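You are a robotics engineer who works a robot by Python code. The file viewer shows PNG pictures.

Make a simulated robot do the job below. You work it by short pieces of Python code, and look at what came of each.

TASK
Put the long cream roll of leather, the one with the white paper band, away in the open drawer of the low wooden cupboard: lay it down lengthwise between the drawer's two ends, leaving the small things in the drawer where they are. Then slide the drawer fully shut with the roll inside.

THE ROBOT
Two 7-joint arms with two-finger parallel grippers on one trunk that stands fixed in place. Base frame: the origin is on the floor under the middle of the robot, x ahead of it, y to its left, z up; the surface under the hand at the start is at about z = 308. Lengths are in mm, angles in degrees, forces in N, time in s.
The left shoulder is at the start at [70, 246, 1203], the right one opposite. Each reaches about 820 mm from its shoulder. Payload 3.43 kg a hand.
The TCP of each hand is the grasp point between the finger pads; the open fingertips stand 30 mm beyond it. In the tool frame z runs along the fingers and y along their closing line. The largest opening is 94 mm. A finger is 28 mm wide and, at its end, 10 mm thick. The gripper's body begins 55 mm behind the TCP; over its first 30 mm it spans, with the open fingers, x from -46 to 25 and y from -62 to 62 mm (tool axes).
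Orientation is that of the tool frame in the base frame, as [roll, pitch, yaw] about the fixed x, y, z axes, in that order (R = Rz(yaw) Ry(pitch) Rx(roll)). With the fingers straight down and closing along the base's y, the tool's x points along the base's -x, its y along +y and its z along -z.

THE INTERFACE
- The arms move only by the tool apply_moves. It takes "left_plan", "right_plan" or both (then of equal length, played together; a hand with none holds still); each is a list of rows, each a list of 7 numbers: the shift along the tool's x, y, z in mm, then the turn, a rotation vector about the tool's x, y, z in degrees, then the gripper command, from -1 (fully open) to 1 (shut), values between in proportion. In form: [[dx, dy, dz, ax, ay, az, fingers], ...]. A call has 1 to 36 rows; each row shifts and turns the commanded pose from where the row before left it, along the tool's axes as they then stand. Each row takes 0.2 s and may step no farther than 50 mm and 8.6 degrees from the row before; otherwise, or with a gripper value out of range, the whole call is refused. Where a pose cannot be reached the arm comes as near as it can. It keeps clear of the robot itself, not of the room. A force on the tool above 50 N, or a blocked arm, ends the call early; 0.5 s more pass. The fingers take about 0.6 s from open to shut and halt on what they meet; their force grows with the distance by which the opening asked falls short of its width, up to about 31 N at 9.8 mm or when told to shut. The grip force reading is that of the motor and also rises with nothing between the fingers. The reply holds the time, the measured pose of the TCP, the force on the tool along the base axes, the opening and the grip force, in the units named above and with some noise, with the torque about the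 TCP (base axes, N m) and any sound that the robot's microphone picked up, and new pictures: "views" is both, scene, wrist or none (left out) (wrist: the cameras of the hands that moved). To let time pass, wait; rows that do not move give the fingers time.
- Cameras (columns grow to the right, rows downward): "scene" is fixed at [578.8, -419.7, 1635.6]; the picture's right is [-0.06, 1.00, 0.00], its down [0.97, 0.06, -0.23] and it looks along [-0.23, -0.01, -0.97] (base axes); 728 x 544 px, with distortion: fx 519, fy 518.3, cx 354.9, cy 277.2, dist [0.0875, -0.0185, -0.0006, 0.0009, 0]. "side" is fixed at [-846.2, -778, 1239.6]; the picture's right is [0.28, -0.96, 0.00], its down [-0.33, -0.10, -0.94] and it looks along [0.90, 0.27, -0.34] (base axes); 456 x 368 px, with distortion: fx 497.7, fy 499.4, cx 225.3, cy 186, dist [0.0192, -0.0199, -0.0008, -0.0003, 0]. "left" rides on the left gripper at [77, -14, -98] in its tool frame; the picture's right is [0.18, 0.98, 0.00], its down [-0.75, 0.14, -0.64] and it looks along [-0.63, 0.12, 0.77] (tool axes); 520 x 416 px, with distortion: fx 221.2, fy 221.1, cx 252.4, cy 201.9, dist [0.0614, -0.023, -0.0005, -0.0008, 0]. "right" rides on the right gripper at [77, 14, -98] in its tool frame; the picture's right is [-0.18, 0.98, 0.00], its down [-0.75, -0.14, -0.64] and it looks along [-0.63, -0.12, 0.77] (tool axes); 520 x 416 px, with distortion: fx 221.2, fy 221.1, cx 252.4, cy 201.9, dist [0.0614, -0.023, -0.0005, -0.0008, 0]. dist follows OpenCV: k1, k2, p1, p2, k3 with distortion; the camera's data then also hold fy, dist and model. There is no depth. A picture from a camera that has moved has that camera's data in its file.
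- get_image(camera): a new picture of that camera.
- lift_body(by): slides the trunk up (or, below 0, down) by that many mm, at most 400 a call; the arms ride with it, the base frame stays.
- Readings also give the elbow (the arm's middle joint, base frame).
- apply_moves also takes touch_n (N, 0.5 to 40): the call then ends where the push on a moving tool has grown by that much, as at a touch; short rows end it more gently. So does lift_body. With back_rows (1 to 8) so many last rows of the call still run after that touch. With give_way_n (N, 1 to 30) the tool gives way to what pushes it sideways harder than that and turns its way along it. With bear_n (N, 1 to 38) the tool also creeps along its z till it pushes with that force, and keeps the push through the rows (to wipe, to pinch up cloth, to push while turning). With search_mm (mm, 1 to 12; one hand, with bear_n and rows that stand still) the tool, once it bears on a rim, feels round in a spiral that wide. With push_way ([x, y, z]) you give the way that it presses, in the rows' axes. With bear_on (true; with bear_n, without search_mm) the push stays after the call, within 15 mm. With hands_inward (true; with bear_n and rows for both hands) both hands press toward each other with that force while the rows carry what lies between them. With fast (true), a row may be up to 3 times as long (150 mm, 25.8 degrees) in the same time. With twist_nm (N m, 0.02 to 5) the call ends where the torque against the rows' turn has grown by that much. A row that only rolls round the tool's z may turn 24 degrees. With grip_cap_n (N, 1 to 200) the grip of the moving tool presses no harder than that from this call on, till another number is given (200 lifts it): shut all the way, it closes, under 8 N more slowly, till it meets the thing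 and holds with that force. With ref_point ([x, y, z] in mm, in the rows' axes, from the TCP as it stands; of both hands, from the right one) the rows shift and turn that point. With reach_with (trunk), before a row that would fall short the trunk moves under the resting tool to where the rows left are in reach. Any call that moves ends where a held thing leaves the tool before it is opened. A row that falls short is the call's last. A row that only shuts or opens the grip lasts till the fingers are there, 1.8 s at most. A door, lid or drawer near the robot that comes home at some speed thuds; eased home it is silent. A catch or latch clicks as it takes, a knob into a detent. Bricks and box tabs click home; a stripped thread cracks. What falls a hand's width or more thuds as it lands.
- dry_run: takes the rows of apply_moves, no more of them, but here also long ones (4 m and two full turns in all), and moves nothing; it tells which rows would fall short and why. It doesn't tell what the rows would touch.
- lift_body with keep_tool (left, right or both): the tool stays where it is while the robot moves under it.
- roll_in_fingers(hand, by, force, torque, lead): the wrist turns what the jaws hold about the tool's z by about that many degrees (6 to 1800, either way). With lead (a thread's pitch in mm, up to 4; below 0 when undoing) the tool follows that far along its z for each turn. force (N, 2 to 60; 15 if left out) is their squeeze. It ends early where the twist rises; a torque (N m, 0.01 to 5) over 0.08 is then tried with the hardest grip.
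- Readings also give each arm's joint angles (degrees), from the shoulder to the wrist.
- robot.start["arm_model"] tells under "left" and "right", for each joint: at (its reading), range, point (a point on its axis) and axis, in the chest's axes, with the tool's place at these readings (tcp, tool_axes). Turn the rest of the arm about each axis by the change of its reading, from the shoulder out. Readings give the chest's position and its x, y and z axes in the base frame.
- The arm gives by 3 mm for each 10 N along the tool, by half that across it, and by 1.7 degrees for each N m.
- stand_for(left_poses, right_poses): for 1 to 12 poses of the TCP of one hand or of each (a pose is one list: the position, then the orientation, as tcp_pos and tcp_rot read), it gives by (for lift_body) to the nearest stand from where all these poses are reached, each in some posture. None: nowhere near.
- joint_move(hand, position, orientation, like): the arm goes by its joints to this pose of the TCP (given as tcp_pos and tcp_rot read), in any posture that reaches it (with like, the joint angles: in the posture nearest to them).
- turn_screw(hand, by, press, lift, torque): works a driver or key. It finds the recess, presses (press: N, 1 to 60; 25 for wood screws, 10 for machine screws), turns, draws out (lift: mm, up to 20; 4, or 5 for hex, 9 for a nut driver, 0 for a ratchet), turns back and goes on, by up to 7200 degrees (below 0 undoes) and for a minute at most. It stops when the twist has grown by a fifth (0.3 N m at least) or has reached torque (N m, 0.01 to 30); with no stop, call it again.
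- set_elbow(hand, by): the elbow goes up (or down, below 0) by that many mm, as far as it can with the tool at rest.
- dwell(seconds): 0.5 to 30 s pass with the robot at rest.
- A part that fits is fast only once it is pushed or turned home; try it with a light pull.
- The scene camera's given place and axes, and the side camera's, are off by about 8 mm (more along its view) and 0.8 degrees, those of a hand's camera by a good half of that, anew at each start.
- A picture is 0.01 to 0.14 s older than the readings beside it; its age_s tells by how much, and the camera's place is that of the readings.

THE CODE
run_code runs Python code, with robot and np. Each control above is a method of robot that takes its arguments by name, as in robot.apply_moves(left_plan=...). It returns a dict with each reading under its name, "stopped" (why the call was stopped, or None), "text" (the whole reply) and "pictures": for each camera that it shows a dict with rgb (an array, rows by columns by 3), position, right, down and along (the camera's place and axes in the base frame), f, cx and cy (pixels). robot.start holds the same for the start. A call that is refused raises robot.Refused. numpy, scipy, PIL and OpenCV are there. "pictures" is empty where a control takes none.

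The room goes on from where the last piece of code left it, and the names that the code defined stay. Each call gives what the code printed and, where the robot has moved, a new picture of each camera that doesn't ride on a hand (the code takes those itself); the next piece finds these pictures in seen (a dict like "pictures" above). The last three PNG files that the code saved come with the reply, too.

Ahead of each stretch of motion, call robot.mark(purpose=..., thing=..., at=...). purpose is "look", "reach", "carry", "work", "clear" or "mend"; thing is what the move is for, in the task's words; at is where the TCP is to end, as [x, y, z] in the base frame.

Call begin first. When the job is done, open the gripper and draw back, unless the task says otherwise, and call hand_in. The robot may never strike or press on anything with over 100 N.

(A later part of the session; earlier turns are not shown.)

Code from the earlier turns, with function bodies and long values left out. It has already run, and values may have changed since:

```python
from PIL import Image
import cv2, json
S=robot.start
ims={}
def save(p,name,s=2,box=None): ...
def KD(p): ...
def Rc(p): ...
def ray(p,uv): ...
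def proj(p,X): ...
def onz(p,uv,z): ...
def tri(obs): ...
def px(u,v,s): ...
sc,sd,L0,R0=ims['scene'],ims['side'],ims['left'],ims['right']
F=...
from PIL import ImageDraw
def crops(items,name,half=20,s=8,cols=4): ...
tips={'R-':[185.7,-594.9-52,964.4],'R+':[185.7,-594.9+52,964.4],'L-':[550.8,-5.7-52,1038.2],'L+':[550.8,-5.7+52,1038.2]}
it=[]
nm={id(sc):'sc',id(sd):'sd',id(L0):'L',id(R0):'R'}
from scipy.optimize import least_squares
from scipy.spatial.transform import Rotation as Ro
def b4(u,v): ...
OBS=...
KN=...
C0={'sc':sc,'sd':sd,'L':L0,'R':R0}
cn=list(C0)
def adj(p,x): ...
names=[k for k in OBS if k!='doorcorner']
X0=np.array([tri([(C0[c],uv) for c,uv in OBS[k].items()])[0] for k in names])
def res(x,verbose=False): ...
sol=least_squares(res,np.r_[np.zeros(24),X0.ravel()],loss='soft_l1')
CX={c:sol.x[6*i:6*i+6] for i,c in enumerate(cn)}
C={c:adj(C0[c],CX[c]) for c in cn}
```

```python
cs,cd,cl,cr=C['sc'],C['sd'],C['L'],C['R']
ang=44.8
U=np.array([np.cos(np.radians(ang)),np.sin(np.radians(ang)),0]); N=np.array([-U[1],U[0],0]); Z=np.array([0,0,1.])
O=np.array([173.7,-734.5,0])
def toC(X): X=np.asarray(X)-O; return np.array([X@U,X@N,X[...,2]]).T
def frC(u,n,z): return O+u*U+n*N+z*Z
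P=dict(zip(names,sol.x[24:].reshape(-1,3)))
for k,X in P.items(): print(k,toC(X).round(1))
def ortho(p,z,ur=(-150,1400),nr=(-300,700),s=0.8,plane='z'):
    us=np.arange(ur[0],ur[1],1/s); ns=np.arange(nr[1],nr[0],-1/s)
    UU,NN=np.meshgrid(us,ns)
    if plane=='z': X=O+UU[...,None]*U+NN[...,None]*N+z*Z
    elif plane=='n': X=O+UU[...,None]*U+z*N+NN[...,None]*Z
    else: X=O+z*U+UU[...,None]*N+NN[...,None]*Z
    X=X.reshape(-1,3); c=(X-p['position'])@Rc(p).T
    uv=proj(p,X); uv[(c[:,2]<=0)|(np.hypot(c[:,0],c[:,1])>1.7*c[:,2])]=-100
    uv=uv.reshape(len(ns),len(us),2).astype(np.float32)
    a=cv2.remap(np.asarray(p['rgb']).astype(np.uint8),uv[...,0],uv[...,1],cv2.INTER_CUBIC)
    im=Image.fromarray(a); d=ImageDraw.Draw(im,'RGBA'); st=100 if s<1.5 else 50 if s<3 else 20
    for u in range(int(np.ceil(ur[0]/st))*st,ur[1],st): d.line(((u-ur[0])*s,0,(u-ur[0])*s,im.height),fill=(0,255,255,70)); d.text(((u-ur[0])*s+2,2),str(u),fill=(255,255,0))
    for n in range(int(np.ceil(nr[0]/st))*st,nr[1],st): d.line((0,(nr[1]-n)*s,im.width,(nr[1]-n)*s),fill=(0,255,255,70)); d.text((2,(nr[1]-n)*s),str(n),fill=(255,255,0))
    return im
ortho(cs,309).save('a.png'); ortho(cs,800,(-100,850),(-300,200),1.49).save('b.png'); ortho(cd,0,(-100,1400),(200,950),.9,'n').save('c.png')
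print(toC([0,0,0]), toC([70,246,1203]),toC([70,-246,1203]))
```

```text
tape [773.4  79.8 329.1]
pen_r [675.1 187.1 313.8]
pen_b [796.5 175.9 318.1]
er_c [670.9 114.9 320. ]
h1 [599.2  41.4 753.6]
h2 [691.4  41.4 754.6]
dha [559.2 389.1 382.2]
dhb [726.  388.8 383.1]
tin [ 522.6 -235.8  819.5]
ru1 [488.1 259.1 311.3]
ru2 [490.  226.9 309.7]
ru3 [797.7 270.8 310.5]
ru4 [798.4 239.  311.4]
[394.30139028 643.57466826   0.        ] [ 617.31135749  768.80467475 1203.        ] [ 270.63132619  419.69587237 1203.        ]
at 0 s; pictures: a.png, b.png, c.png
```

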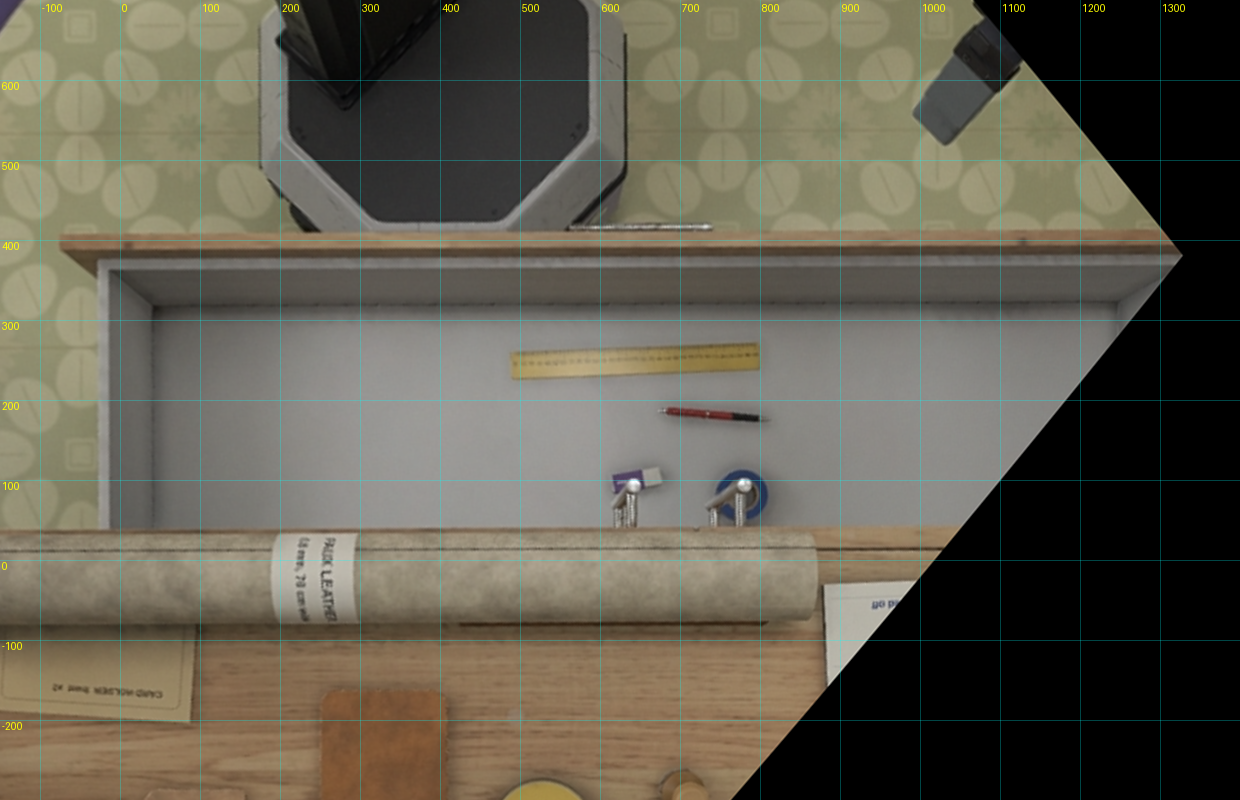

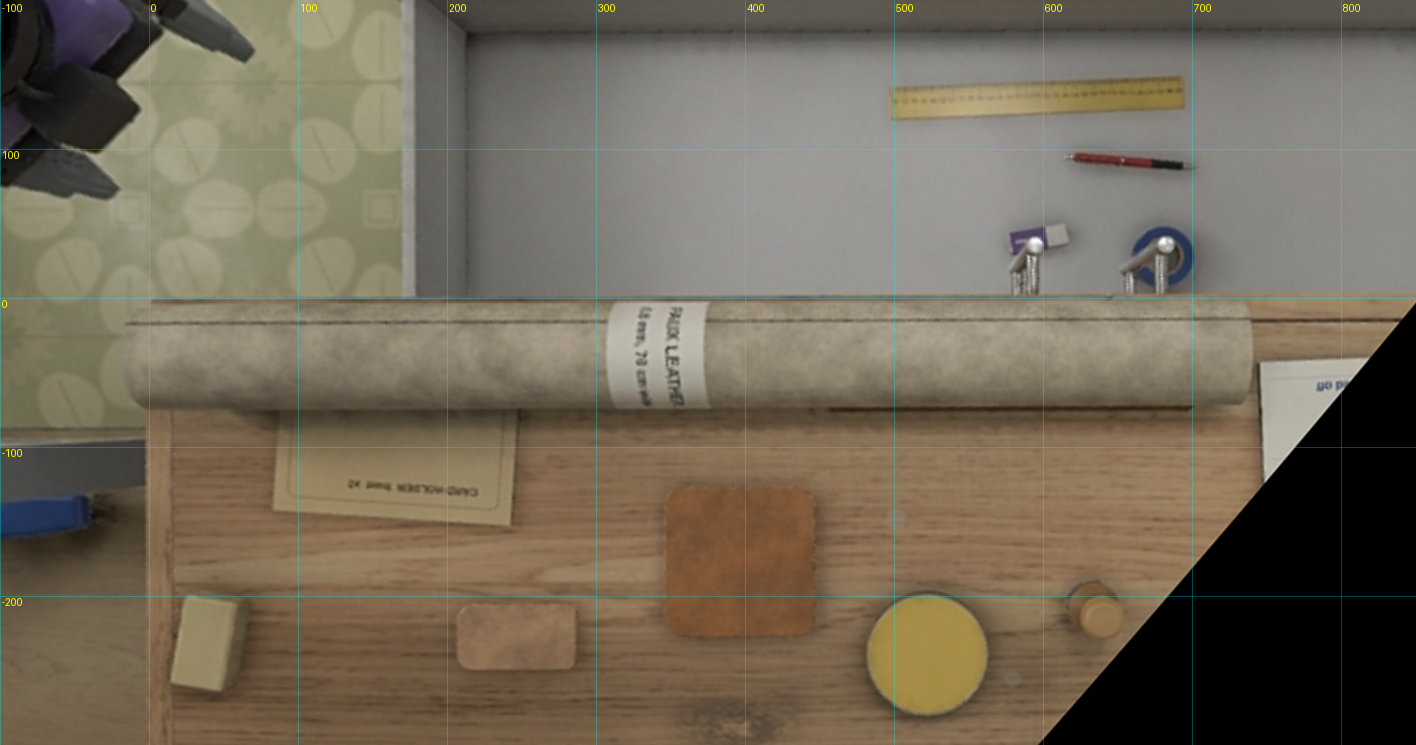

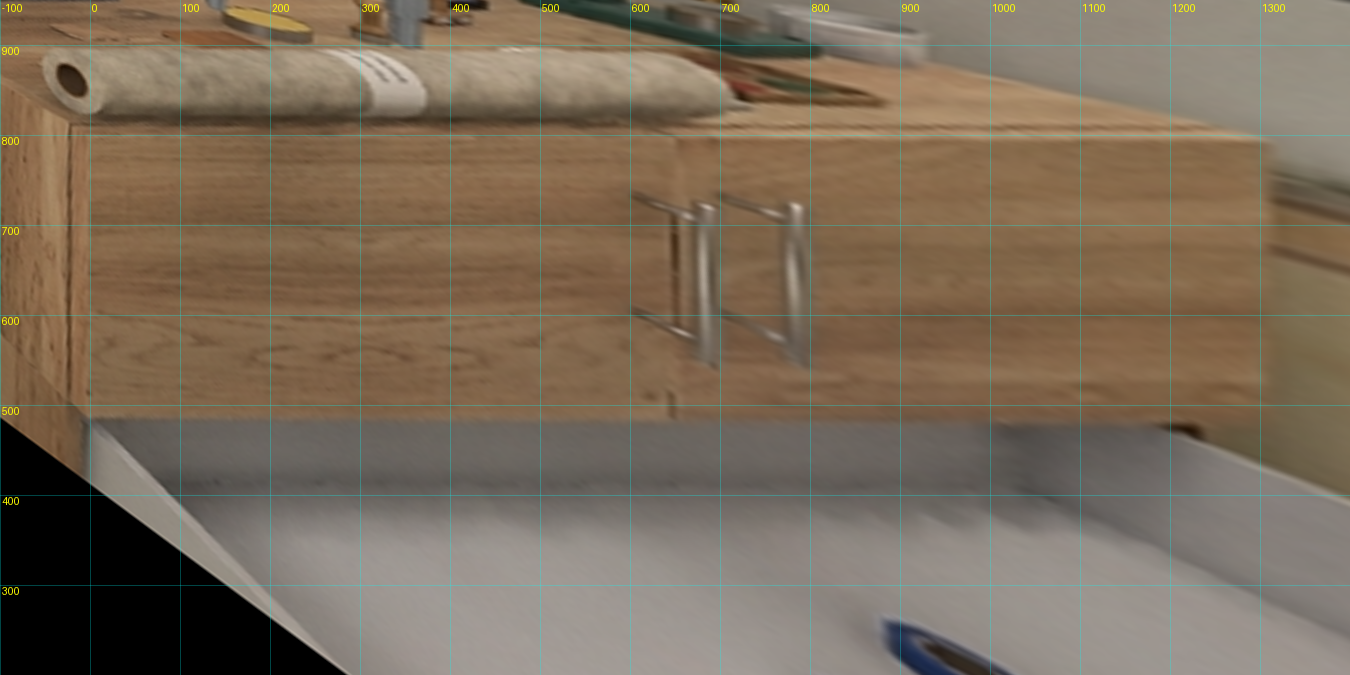

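```python
ang=45.0
U=np.array([np.cos(np.radians(ang)),np.sin(np.radians(ang)),0]); N=np.array([-U[1],U[0],0])
# average a few frames to lower the grain
def avg(c,n=6):
    ps=[robot.get_image(camera=c)['pictures'][c] for _ in range(n)]
    q=dict(ps[-1]); q['rgb']=np.mean([np.asarray(p['rgb'],float) for p in ps],0).round().astype(np.uint8)
    return q
cs=adj(avg('scene'),CX['sc']); cd=adj(avg('side'),CX['sd']); cs0,cd0=cs,cd
print('scene cam',toC(cs['position']),'side',toC(cd['position']))
a=ortho(cs,834,(-30,110),(-110,30),3.2);b=ortho(cs,834,(290,430),(-110,30),3.2);c=ortho(cs,834,(630,770),(-110,30),3.2)
o=Image.new('RGB',(a.width*3,a.height)); [o.paste(x,(i*a.width,0)) for i,x in enumerate([a,b,c])]; o.save('a.png')
a=ortho(cs,318,(590,830),(30,290),3);b=ortho(cl,318,(590,830),(30,290),3)
o=Image.new('RGB',(a.width*2,a.height)); [o.paste(x,(i*a.width,0)) for i,x in enumerate([a,b])]; o.save('b.png')
ortho(cd,10,(-120,40),(760,900),5,'u').save('c.png')
```

```text
scene cam [ 512.1478506   -66.79330542 1653.00428291] side [-757.66099238  691.21474032 1249.07158902]
at 0 s; pictures: a.png, b.png, c.png
```

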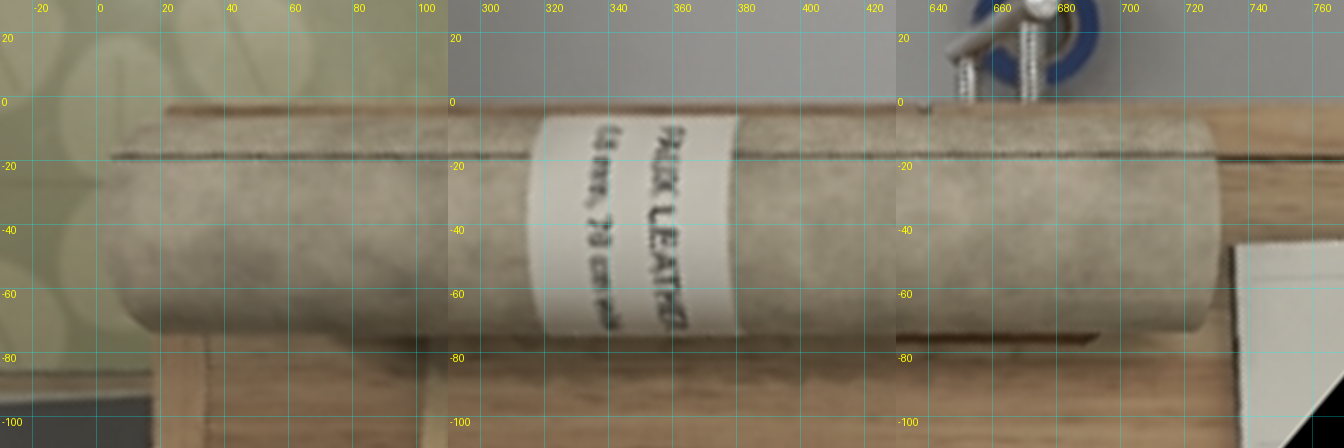

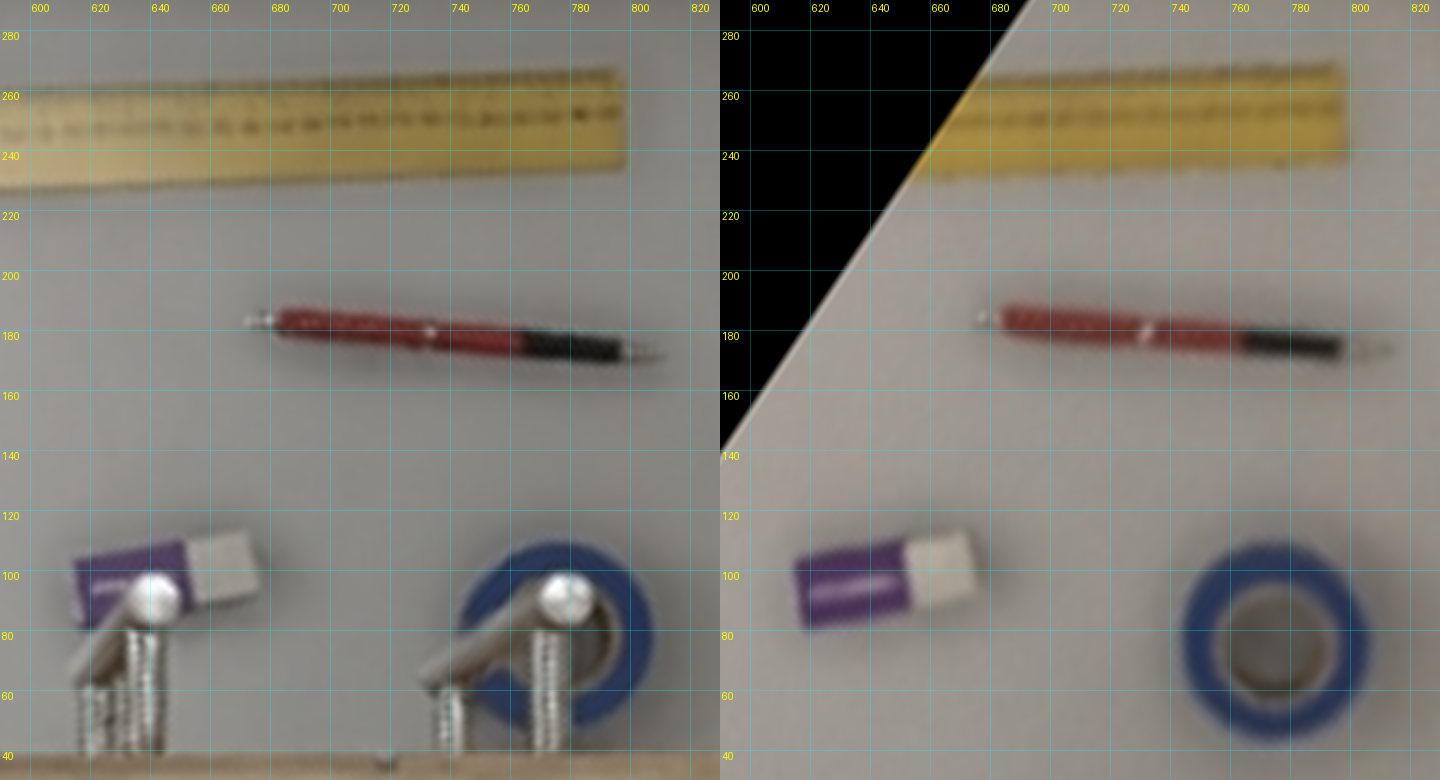

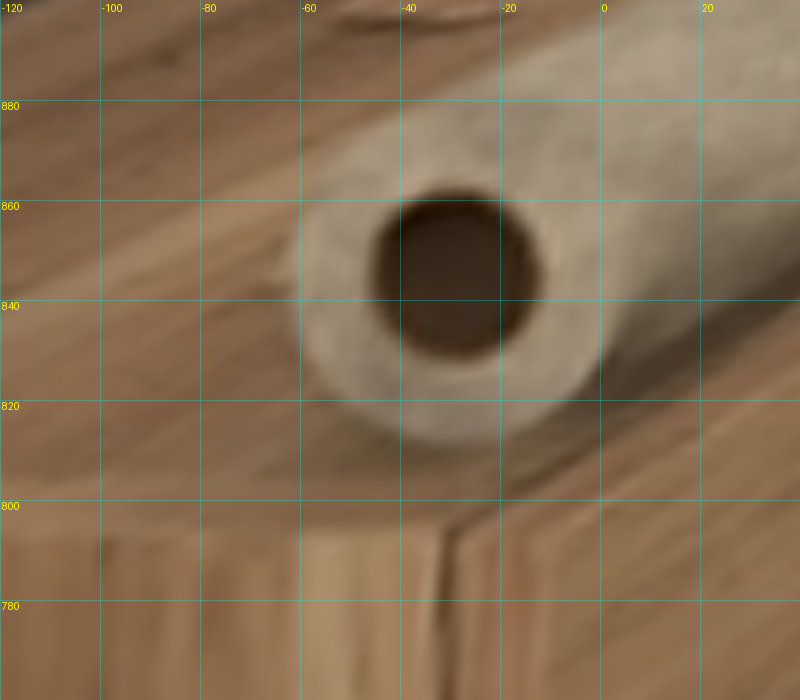

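```python
from scipy.spatial.transform import Slerp
from scipy.interpolate import BPoly
def Rrpy(r): return Ro.from_euler('xyz',r,degrees=True).as_matrix()
def rpy(R): return Ro.from_matrix(R).as_euler('xyz',degrees=True)
def rows_from(p0,R0_,poses,g):
    out=[];p,R=np.array(p0,float),R0_
    gs=g if hasattr(g,'__len__') else [g]*len(poses)
    for (q,Q),gg in zip(poses,gs):
        out.append([*map(float,R.T@(q-p)),*map(float,np.degrees(Ro.from_matrix(R.T@Q).as_rotvec())),float(gg)]); p,R=q,Q
    return out
def ease(t): return .5-.5*np.cos(np.pi*np.clip(t,0,1))
def bez(ctrl,Ra,Rb,n,rot=(0,1)):
    B=BPoly(np.array(ctrl,float)[:,None,:],[0,1]); tt=np.linspace(0,1,500); pts=B(tt)
    s=np.r_[0,np.cumsum(np.linalg.norm(np.diff(pts,axis=0),axis=1))]; s/=s[-1]
    sl=Slerp([0,1],Ro.from_matrix([Ra,Rb])); out=[]
    for i in range(1,n+1):
        t=i/n; out.append((B(np.interp(ease(t),s,tt)),sl(ease((t-rot[0])/(rot[1]-rot[0]))).as_matrix()))
    return out
def pose(r,h='right'): return np.array(r[h+'_tcp_pos'],float),Rrpy(r[h+'_tcp_rot'])
def mx(rows): a=np.array(rows); return np.linalg.norm(a[:,:3],axis=1).max().round(1),np.linalg.norm(a[:,3:6],axis=1).max().round(1)
Rg=np.array([-U,N,-Z]).T
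p0,Q0=pose(S)
G=frC(372.5,-40,843)
ps=bez([p0,frC(330,-35,1000),frC(372.5,-40,990),frC(372.5,-40,960),G],Q0,Rg,17,(0,.65))
for q,Q in ps: print(toC(q).round(0),rpy(Q).round(0))
rows1=rows_from(p0,Q0,ps,-1); print(mx(rows1))
print(robot.dry_run(right_plan=rows1)['text'])
PL=frC(405,146,348)
print(robot.stand_for(right_poses=[[*map(float,PL),*map(float,rpy(Rg))]])['text'])
def Rpush(tilt,flip=1):
    z=-N*np.sin(np.radians(tilt))-Z*np.cos(np.radians(tilt)); y=flip*U; return np.array([np.cross(y,z),y,z]).T
for t in (45,60,75):
    print(t,Rpush(t)[:,0].round(2),robot.stand_for(right_poses=[[*map(float,PL),*map(float,rpy(Rg))]]+[[*map(float,frC(642,n,383)),*map(float,rpy(Rpush(t)))] for n in (420,200,40)])['text'])
a=ortho(cr,309,(-60,400),(-50,420),1.49); b=ortho(cs,309,(-60,400),(-50,420),1.49)
o=Image.new('RGB',(a.width*2,a.height)); [o.paste(x,(i*a.width,0)) for i,x in enumerate([a,b])]; o.save('a.png')
a=ortho(cr,450,(-60,400),(-50,420),1.49); b=ortho(cs,450,(-60,400),(-50,420),1.49)
o=Image.new('RGB',(a.width*2,a.height)); [o.paste(x,(i*a.width,0)) for i,x in enumerate([a,b])]; o.save('b.png')
ortho(cd,348,(-100,1400),(100,700),.9,'n').save('c.png')
```

```text
[110.  89. 994.] [-180.    0. -179.]
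[119.  83. 995.] [-180.    0. -176.]
[134.  75. 995.] [-180.    0. -172.]
[154.  64. 995.] [-180.    0. -167.]
[179.  51. 996.] [-180.    0. -161.]
[207.  36. 996.] [-180.    0. -154.]
[239.  19. 995.] [ 180.    0. -148.]
[272.   3. 994.] [-180.    0. -143.]
[306. -14. 990.] [-180.    0. -139.]
[339. -28. 980.] [-180.    0. -136.]
[363. -37. 956.] [ 180.    0. -135.]
[370. -39. 925.] [-180.    0. -135.]
[372. -40. 897.] [-180.    0. -135.]
[372. -40. 874.] [-180.    0. -135.]
[372. -40. 857.] [-180.    0. -135.]
[372. -40. 847.] [-180.    0. -135.]
[372. -40. 843.] [-180.    0. -135.]
(np.float64(38.0), np.float64(6.4))
every row is in reach
by: -300.0
45 [-0.5   0.5  -0.71] by: -500.0
60 [-0.35  0.35 -0.87] by: -500.0
75 [-0.18  0.18 -0.97] by: None
at 0 s; pictures: scene, side, a.png, b.png, c.png
```

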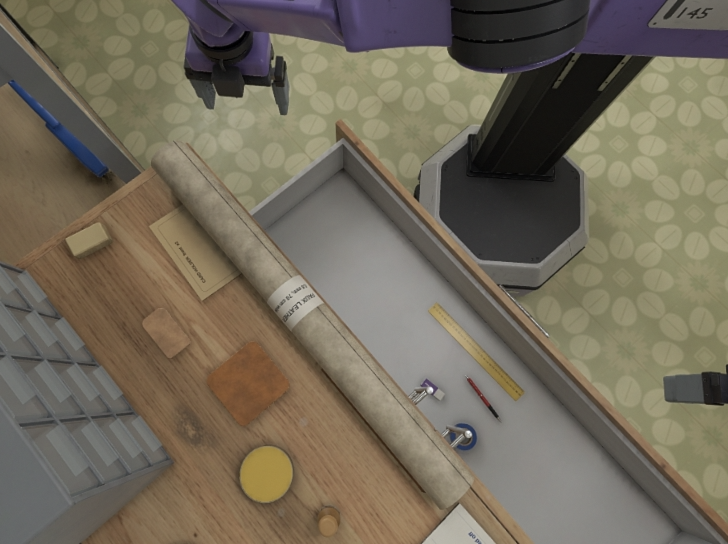

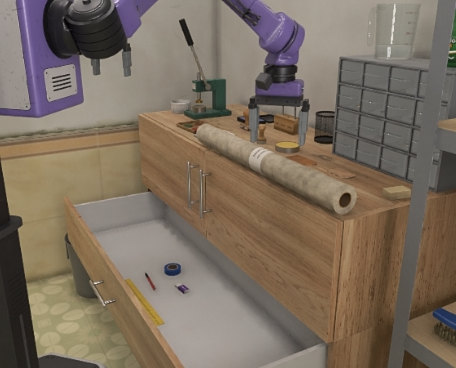

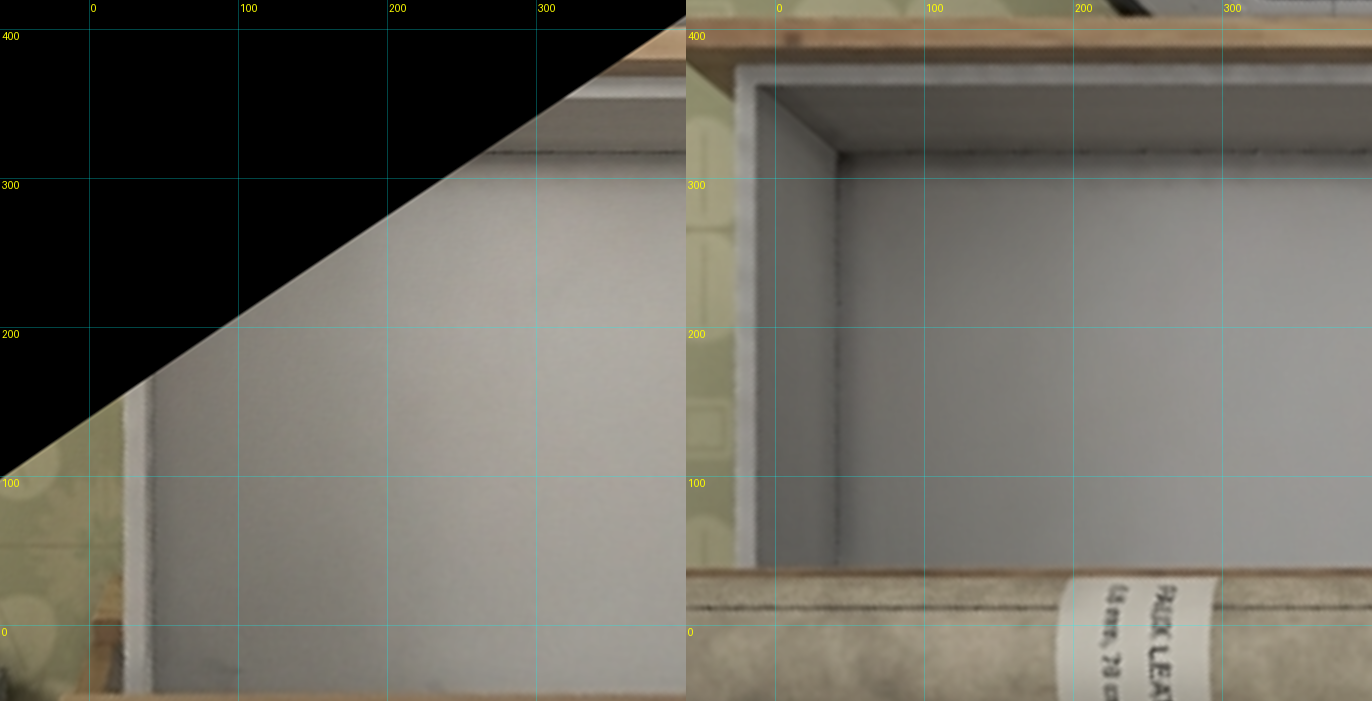

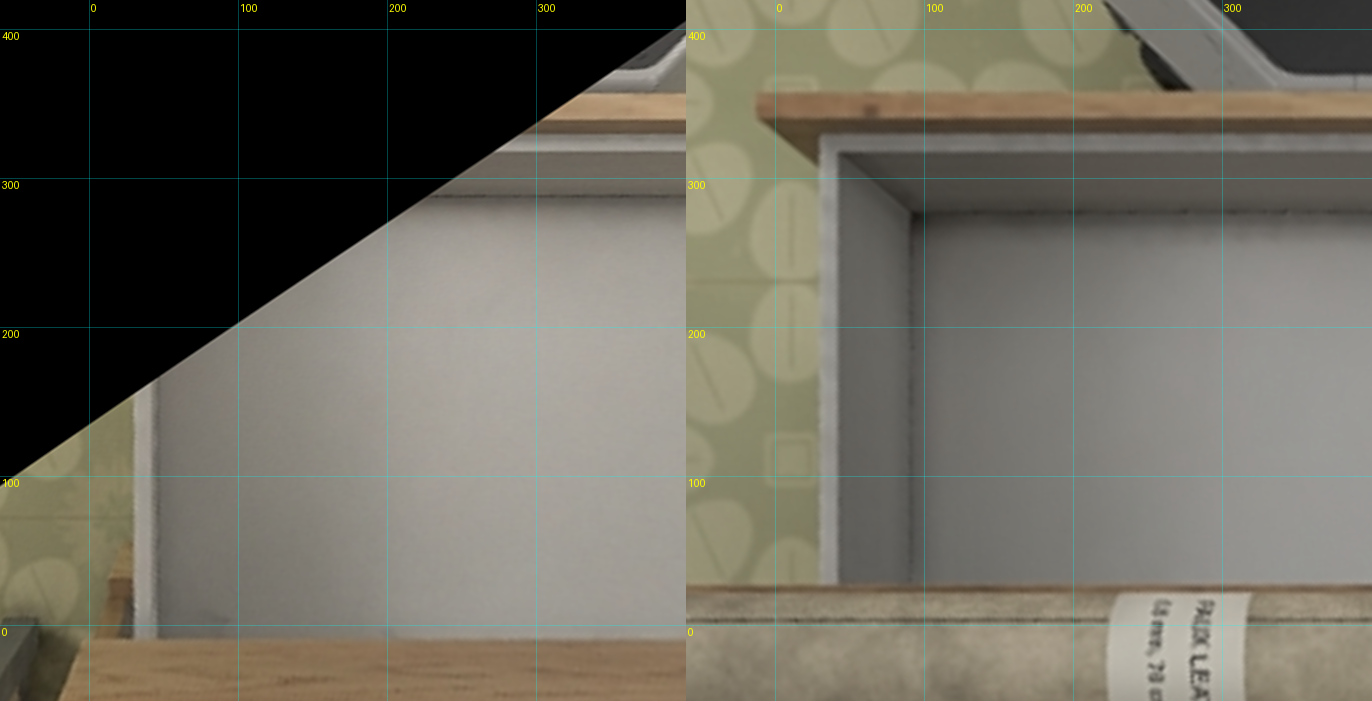

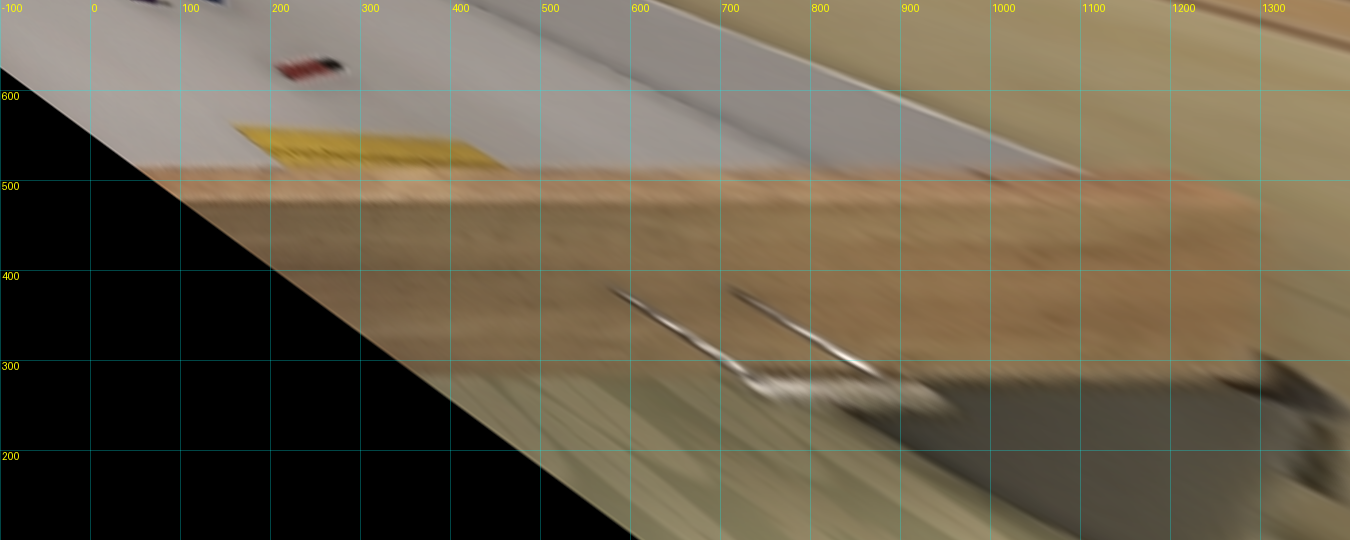

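```python
def show(r,h='right'):
    p,Q=pose(r,h); f=np.array(r[h+'_contact_force']); t=np.array(r[h+'_ft_torque']); M=np.array([U,N,Z])
    print('stopped',r['stopped'],'| C',toC(p).round(1),'rot',r[h+'_tcp_rot'],'F(u,n,z)',(M@f).round(1),'T',(M@t).round(2),'w',r[h+'_width'],'gf',r[h+'_gripper_force'])
    print('  joints',r[h+'_joint angles'],'elbow',toC(np.array(r[h+'_elbow'])).round(0),'chest',r['chest position'],'left',toC(np.array(r['left_tcp_pos'])).round(0))
robot.mark(purpose='reach',thing='cream roll of leather',at=[float(x) for x in G])
r=robot.apply_moves(right_plan=rows1,views='wrist'); show(r)
w=adj(r['pictures']['right'],CX['R']*np.array([1,1,1,0,0,0]))
def overlay(p,lines,name,s=2):
    im=Image.fromarray(np.asarray(p['rgb']).astype(np.uint8)); im=im.resize((im.width*s,im.height*s),Image.LANCZOS); d=ImageDraw.Draw(im)
    for a,b in lines:
        X=np.linspace(a,b,60); c=(X-p['position'])@Rc(p).T; ok=(c[:,2]>0)&(np.hypot(c[:,0],c[:,1])<1.5*c[:,2])
        if ok.any():
            for u,v in (proj(p,X[ok])+.5)*s-.5: d.ellipse((u-1,v-1,u+1,v+1),fill=(255,0,0))
    im.save(name)
save(w,'a.png',2)
```

```text
stopped None | C [371.9 -39.  844.6] rot [-179.9, 0.0, -134.9] F(u,n,z) [ 0.  -0.6  0.7] T [-0.01  0.02  0.01] w 94.1 gf 0.1
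  joints [100.3, -3.4, -49.1, 85.9, -122.6, 60.0, 45.9] elbow [ 471.  212. 1232.] chest [0.9, -0.3, 1203.6] left [ 782.  249. 1068.]
at 4 s; pictures: scene, side, a.png
```

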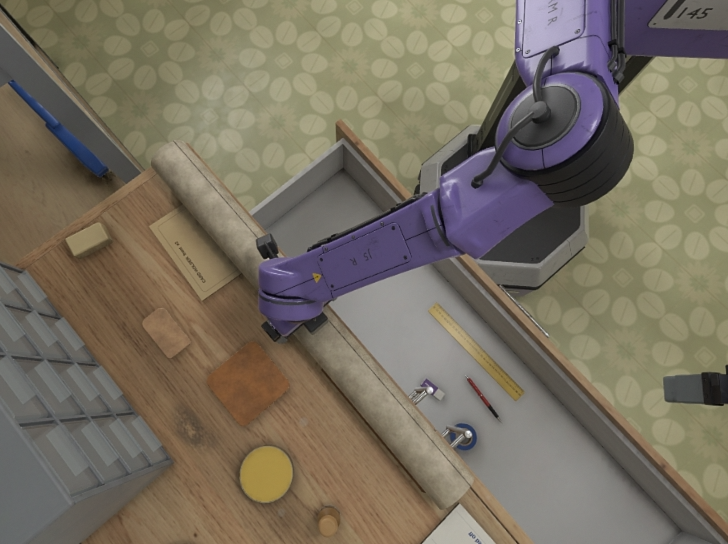

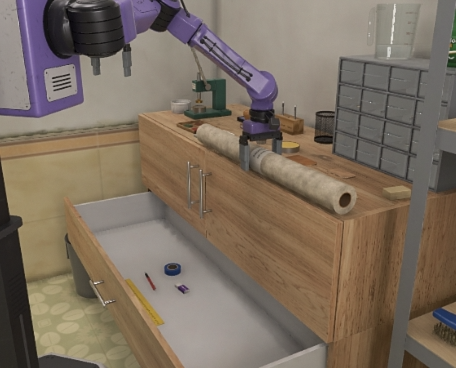

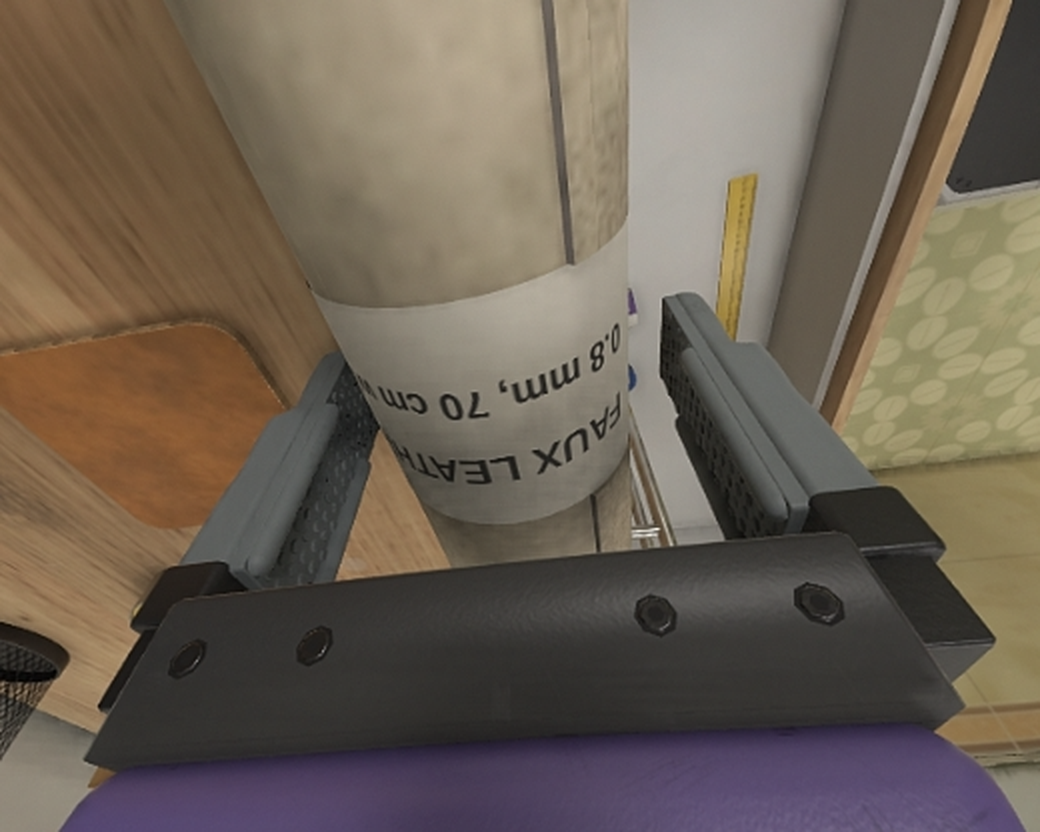

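```python
def wcam(p): return adj(p,CX['R'])
w=wcam(r['pictures']['right'])
def slope(p,uv):
    o,d=ray(p,uv); return np.degrees(np.arctan2(d@N,-d@Z))
aL=[slope(w,px(*q,2)) for q in [(165,0),(312,287),(448,565)]]; aR=[slope(w,px(*q,2)) for q in [(628,5),(629,220),(631,500)]]
print(np.round(aL,1),np.round(aR,1)); a1,a2=np.mean(aL),np.mean(aR)
D=34/np.sin(np.radians((a2-a1)/2)); m=np.radians((a1+a2)/2); c=toC(w['position'])
cen=np.array([c[1]+D*np.sin(m),c[2]-D*np.cos(m)]); print('roll centre n,z',cen)
if abs(cen[0]+39)<4 and abs(cen[1]-837)<8:
    robot.mark(purpose='reach',thing='cream roll of leather',at=[float(x) for x in G])
    r=robot.apply_moves(right_plan=[[0,0,0,0,0,0,1]],views='none'); show(r)
    print(r['text'])
```

```text
[-28.4 -28.4 -28.9] [11.4 11.6 11.6]
roll centre n,z [-39.56670102 833.88361414]
stopped None | C [371.8 -39.5 844.3] rot [-179.9, 0.0, -134.9] F(u,n,z) [0.5 0.4 0.3] T [-0.    0.03  0.01] w 70.1 gf 30.6
  joints [100.1, -3.3, -49.1, 85.7, -122.7, 60.1, 45.9] elbow [ 473.  208. 1234.] chest [0.8, -0.3, 1203.6] left [ 782.  249. 1068.]
t: 5.2
left_tcp_pos: [550.9, -5.7, 1068.1]
left_tcp_rot: [-180.0, 0.0, 179.9]
left_contact_force: [0.0, 0.7, 0.0]
left_mean force: [-0.19, 0.08, 0.07]
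left_ft_torque: [0.0, 0.02, -0.01]
left_width: 93.8
left_gripper_force: 0.0
left_joint angles: [129.0, -5.7, 38.9, 70.1, -6.1, -79.0, 64.9]
left_elbow: [308.8, 200.7, 1366.8]
right_tcp_pos: [464.5, -499.5, 844.3]
right_tcp_rot: [-179.9, 0.0, -134.9]
right_contact_force: [0.1, 0.6, 0.3]
right_mean force: [-0.14, 0.14, -0.03]
right_ft_torque: [-0.02, 0.02, 0.01]
right_width: 70.1
right_gripper_force: 30.6
right_joint angles: [100.1, -3.3, -49.1, 85.7, -122.7, 60.1, 45.9]
right_elbow: [360.8, -252.6, 1233.7]
right joints allow a turn about the tool's z of: [130.0, -240.0]
trunk travel left (down, up): [-783.0, 57.0]
chest position: [0.8, -0.3, 1203.6]
chest axes: [[1.0, 0.0, -0.0001], [0.0, 1.0, 0.0], [0.0001, 0.0, 1.0]]
at 5 s; pictures: scene, side
```

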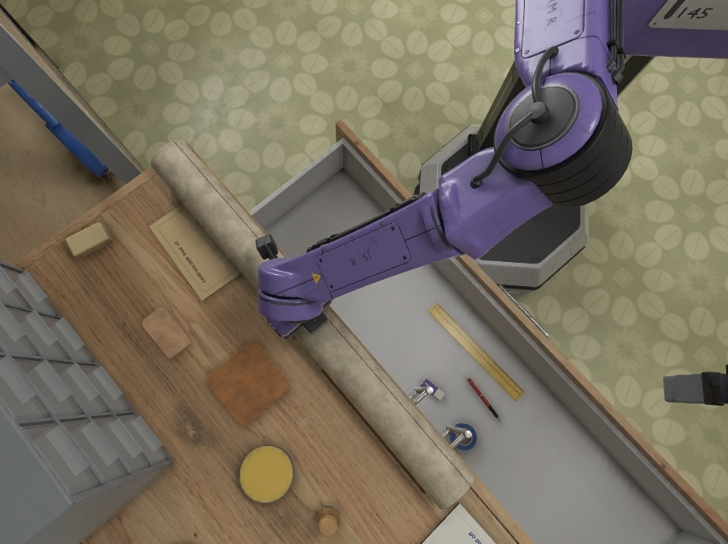

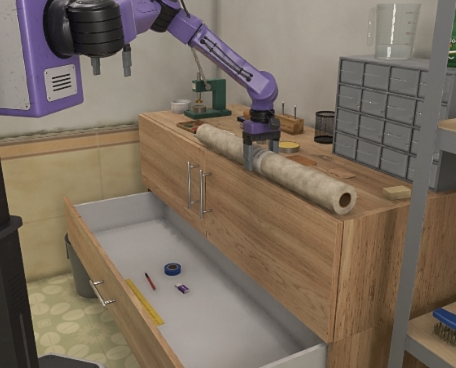

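```python
robot.mark(purpose='carry',thing='cream roll of leather',at=[float(x) for x in PL])
p,Q=pose(r)
r=robot.apply_moves(right_plan=rows_from(p,Q,bez([p,p+35*Z],Q,Q,5),1),views='both'); show(r)
save(r['pictures']['side'],'a.png',5,(170,80,400,250)); save(r['pictures']['right'],'b.png',2)
```

```text
stopped None | C [374.  -39.7 879.4] rot [-179.9, 0.0, -134.9] F(u,n,z) [-1.  -0.8 -8.9] T [-0.01 -0.01 -0.02] w 70.1 gf 30.5
  joints [104.6, -5.5, -51.1, 89.4, -125.5, 63.2, 45.0] elbow [ 479.  217. 1262.] chest [0.4, -1.2, 1203.2] left [ 781.  246. 1069.]
Traceback (most recent call last):
  File "code10", line 5, in <module>
    save(r['pictures']['side'],'a.png',5,(170,80,400,250)); save(r['pictures']['right'],'b.png',2)
         ~~~~~~~~~~~~~^^^^^^^^
KeyError: 'side'
at 7 s; pictures: scene, side
```

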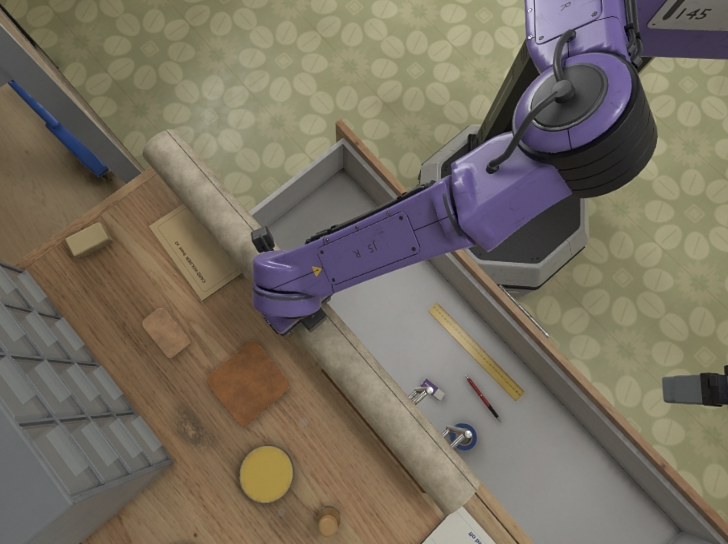

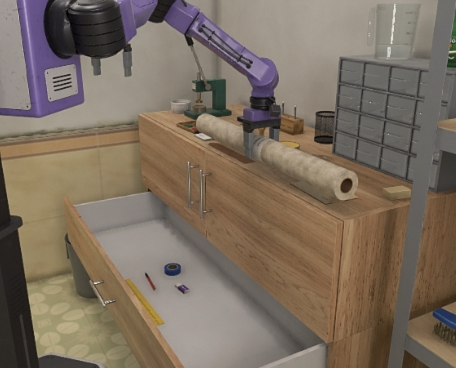

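```python
def Rtool(tilt,yaw=0,roll=0):
    # tilt toward the cupboard, then yaw about vertical; roll 0: fingers close in the n-z plane, camera toward -u
    R=Ro.from_rotvec(np.radians(yaw)*Z).as_matrix()@Ro.from_rotvec(-np.radians(tilt)*U).as_matrix()@Rg
    return R@Ro.from_euler('z',roll,degrees=True).as_matrix()
print((np.array([U,N,Z])@Rtool(45)).round(2))
def P6(p,R): return [*map(float,p),*map(float,rpy(R))]
for u,z in [(642,381),(600,381),(520,440),(450,440)]:
    for t in (35,45,55):
        o=[]
        for n in (425,385,200,40):
            o.append(robot.stand_for(right_poses=[P6(frC(u,n,z),Rtool(t))])['text'])
        print('R',u,z,t,o)
for t in (45,60):
    o=[]
    for n in (425,385,200,40):
        o.append(robot.stand_for(left_poses=[P6(frC(642,n,381),Rtool(t))])['text'])
    print('L',t,o)
save(seen['side'],'a.png',5,(170,80,400,250))
```

```text
[[-1.    0.    0.  ]
 [-0.    0.71 -0.71]
 [-0.   -0.71 -0.71]]
R 642 381 35 ['by: -400.0', 'by: -400.0', 'by: -400.0', 'by: -500.0']
R 642 381 45 ['by: -400.0', 'by: -400.0', 'by: -400.0', 'by: -500.0']
R 642 381 55 ['by: -500.0', 'by: -400.0', 'by: -400.0', 'by: -500.0']
R 600 381 35 ['by: -300.0', 'by: -300.0', 'by: -300.0', 'by: -400.0']
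R 600 381 45 ['by: -400.0', 'by: -400.0', 'by: -400.0', 'by: -400.0']
R 600 381 55 ['by: -400.0', 'by: -400.0', 'by: -400.0', 'by: -400.0']
R 520 440 35 ['by: -200.0', 'by: -200.0', 'by: -200.0', 'by: -300.0']
R 520 440 45 ['by: -300.0', 'by: -200.0', 'by: -200.0', 'by: -300.0']
R 520 440 55 ['by: -300.0', 'by: -300.0', 'by: -300.0', 'by: -300.0']
R 450 440 35 ['by: -200.0', 'by: -200.0', 'by: -200.0', 'by: -300.0']
R 450 440 45 ['by: -200.0', 'by: -200.0', 'by: -200.0', 'by: -300.0']
R 450 440 55 ['by: -300.0', 'by: -200.0', 'by: -200.0', 'by: -300.0']
L 45 ['by: -300.0', 'by: -300.0', 'by: -500.0', 'by: -700.0']
L 60 ['by: -300.0', 'by: -300.0', 'by: -500.0', 'by: -700.0']
at 7 s; pictures: scene, side, a.png
```

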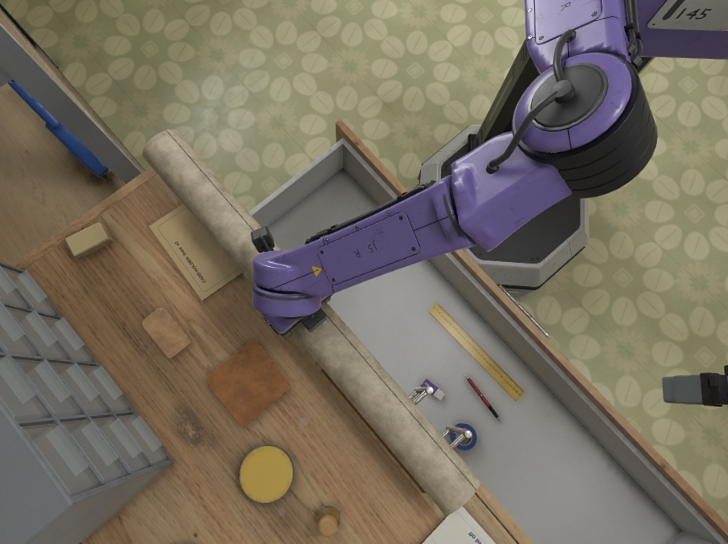

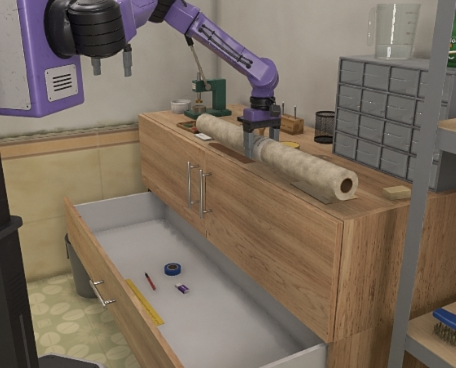

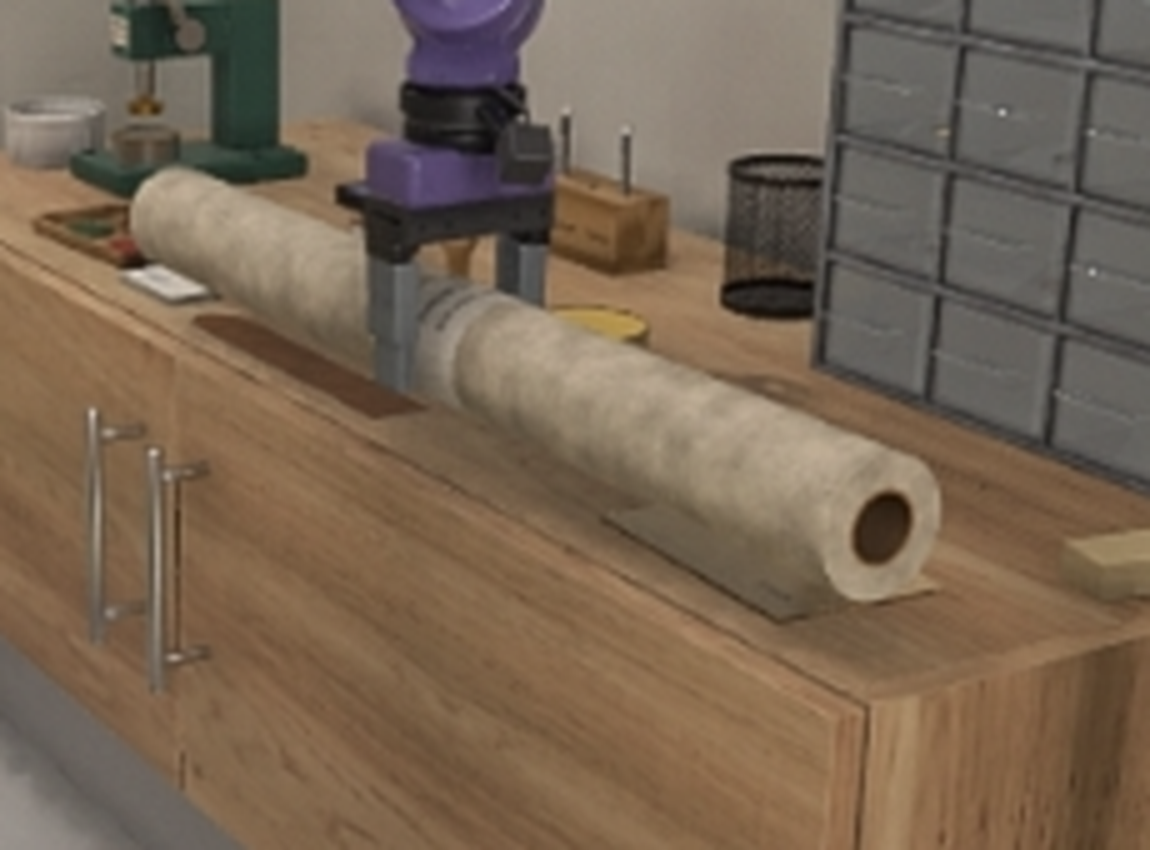

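```python
PL=frC(410,146,351)
robot.mark(purpose='carry',thing='cream roll of leather',at=[float(x) for x in PL])
p,Q=pose(r)
ps=bez([p,frC(395,90,890),frC(410,146,890),frC(410,146,790)],Q,Rg,14)
for q,_ in ps: print(toC(q).round(0))
rows=rows_from(p,Q,ps,1); print(mx(rows)); d=robot.dry_run(right_plan=rows)['text']; print(d)
if d.startswith('every'):
    r=robot.apply_moves(right_plan=rows,views='wrist'); show(r); save(r['pictures']['right'],'a.png',2)
```

```text
[374. -37. 880.]
[376. -28. 880.]
[378. -13. 881.]
[382.   7. 883.]
[386.  30. 884.]
[391.  56. 884.]
[396.  83. 881.]
[401. 109. 873.]
[406. 129. 857.]
[408. 140. 836.]
[410. 144. 817.]
[410. 146. 802.]
[410. 146. 793.]
[410. 146. 790.]
(np.float64(27.8), np.float64(0.0))
every row is in reach
stopped None | C [409.9 145.7 789. ] rot [179.8, -0.1, -134.9] F(u,n,z) [-1.  -0.3 -8.9] T [-0.04 -0.    0.02] w 70.1 gf 30.6
  joints [115.4, -1.9, -17.1, 117.2, -93.0, 18.8, 32.6] elbow [ 468.  226. 1300.] chest [0.3, -1.0, 1203.0] left [ 781.  247. 1069.]
at 11 s; pictures: scene, side, a.png
```

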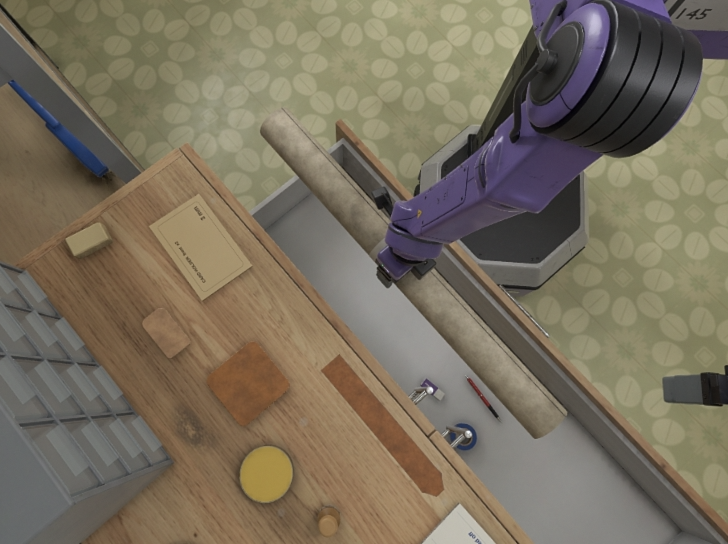

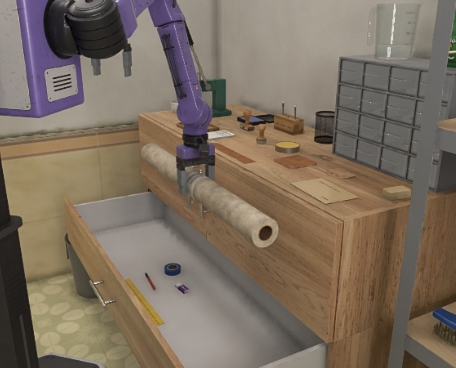

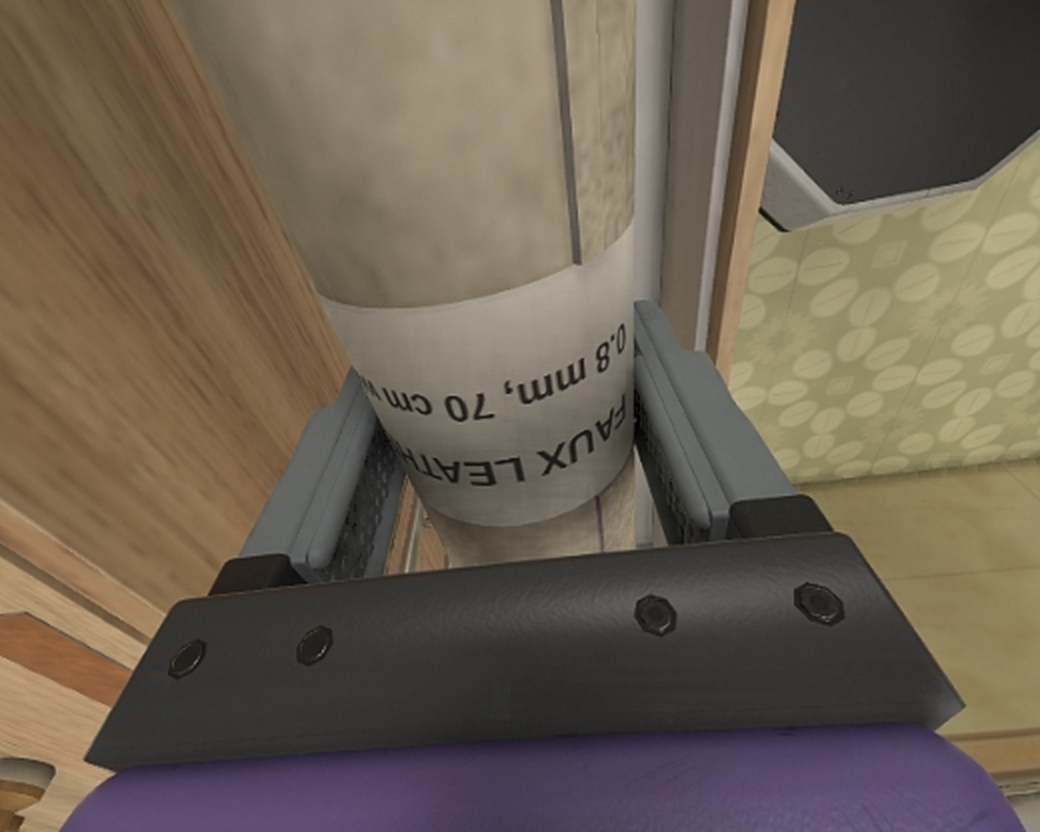

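```python
cs=adj(avg('scene',3),CX['sc']); cd=adj(avg('side',3),CX['sd'])
def hcat(ims_,name):
    o=Image.new('RGB',(sum(i.width for i in ims_),max(i.height for i in ims_))); x=0
    for i in ims_: o.paste(i,(x,0)); x+=i.width
    o.save(name)
hcat([ortho(cs,781,(10,150),(80,220),3.2),ortho(cs,781,(670,810),(80,220),3.2),ortho(cd,61,(80,220),(710,850),3.2,'u')],'a.png')
ortho(cd,146,(0,850),(680,900),1.49,'n').save('b.png')
```

```text
at 11 s; pictures: a.png, b.png
```

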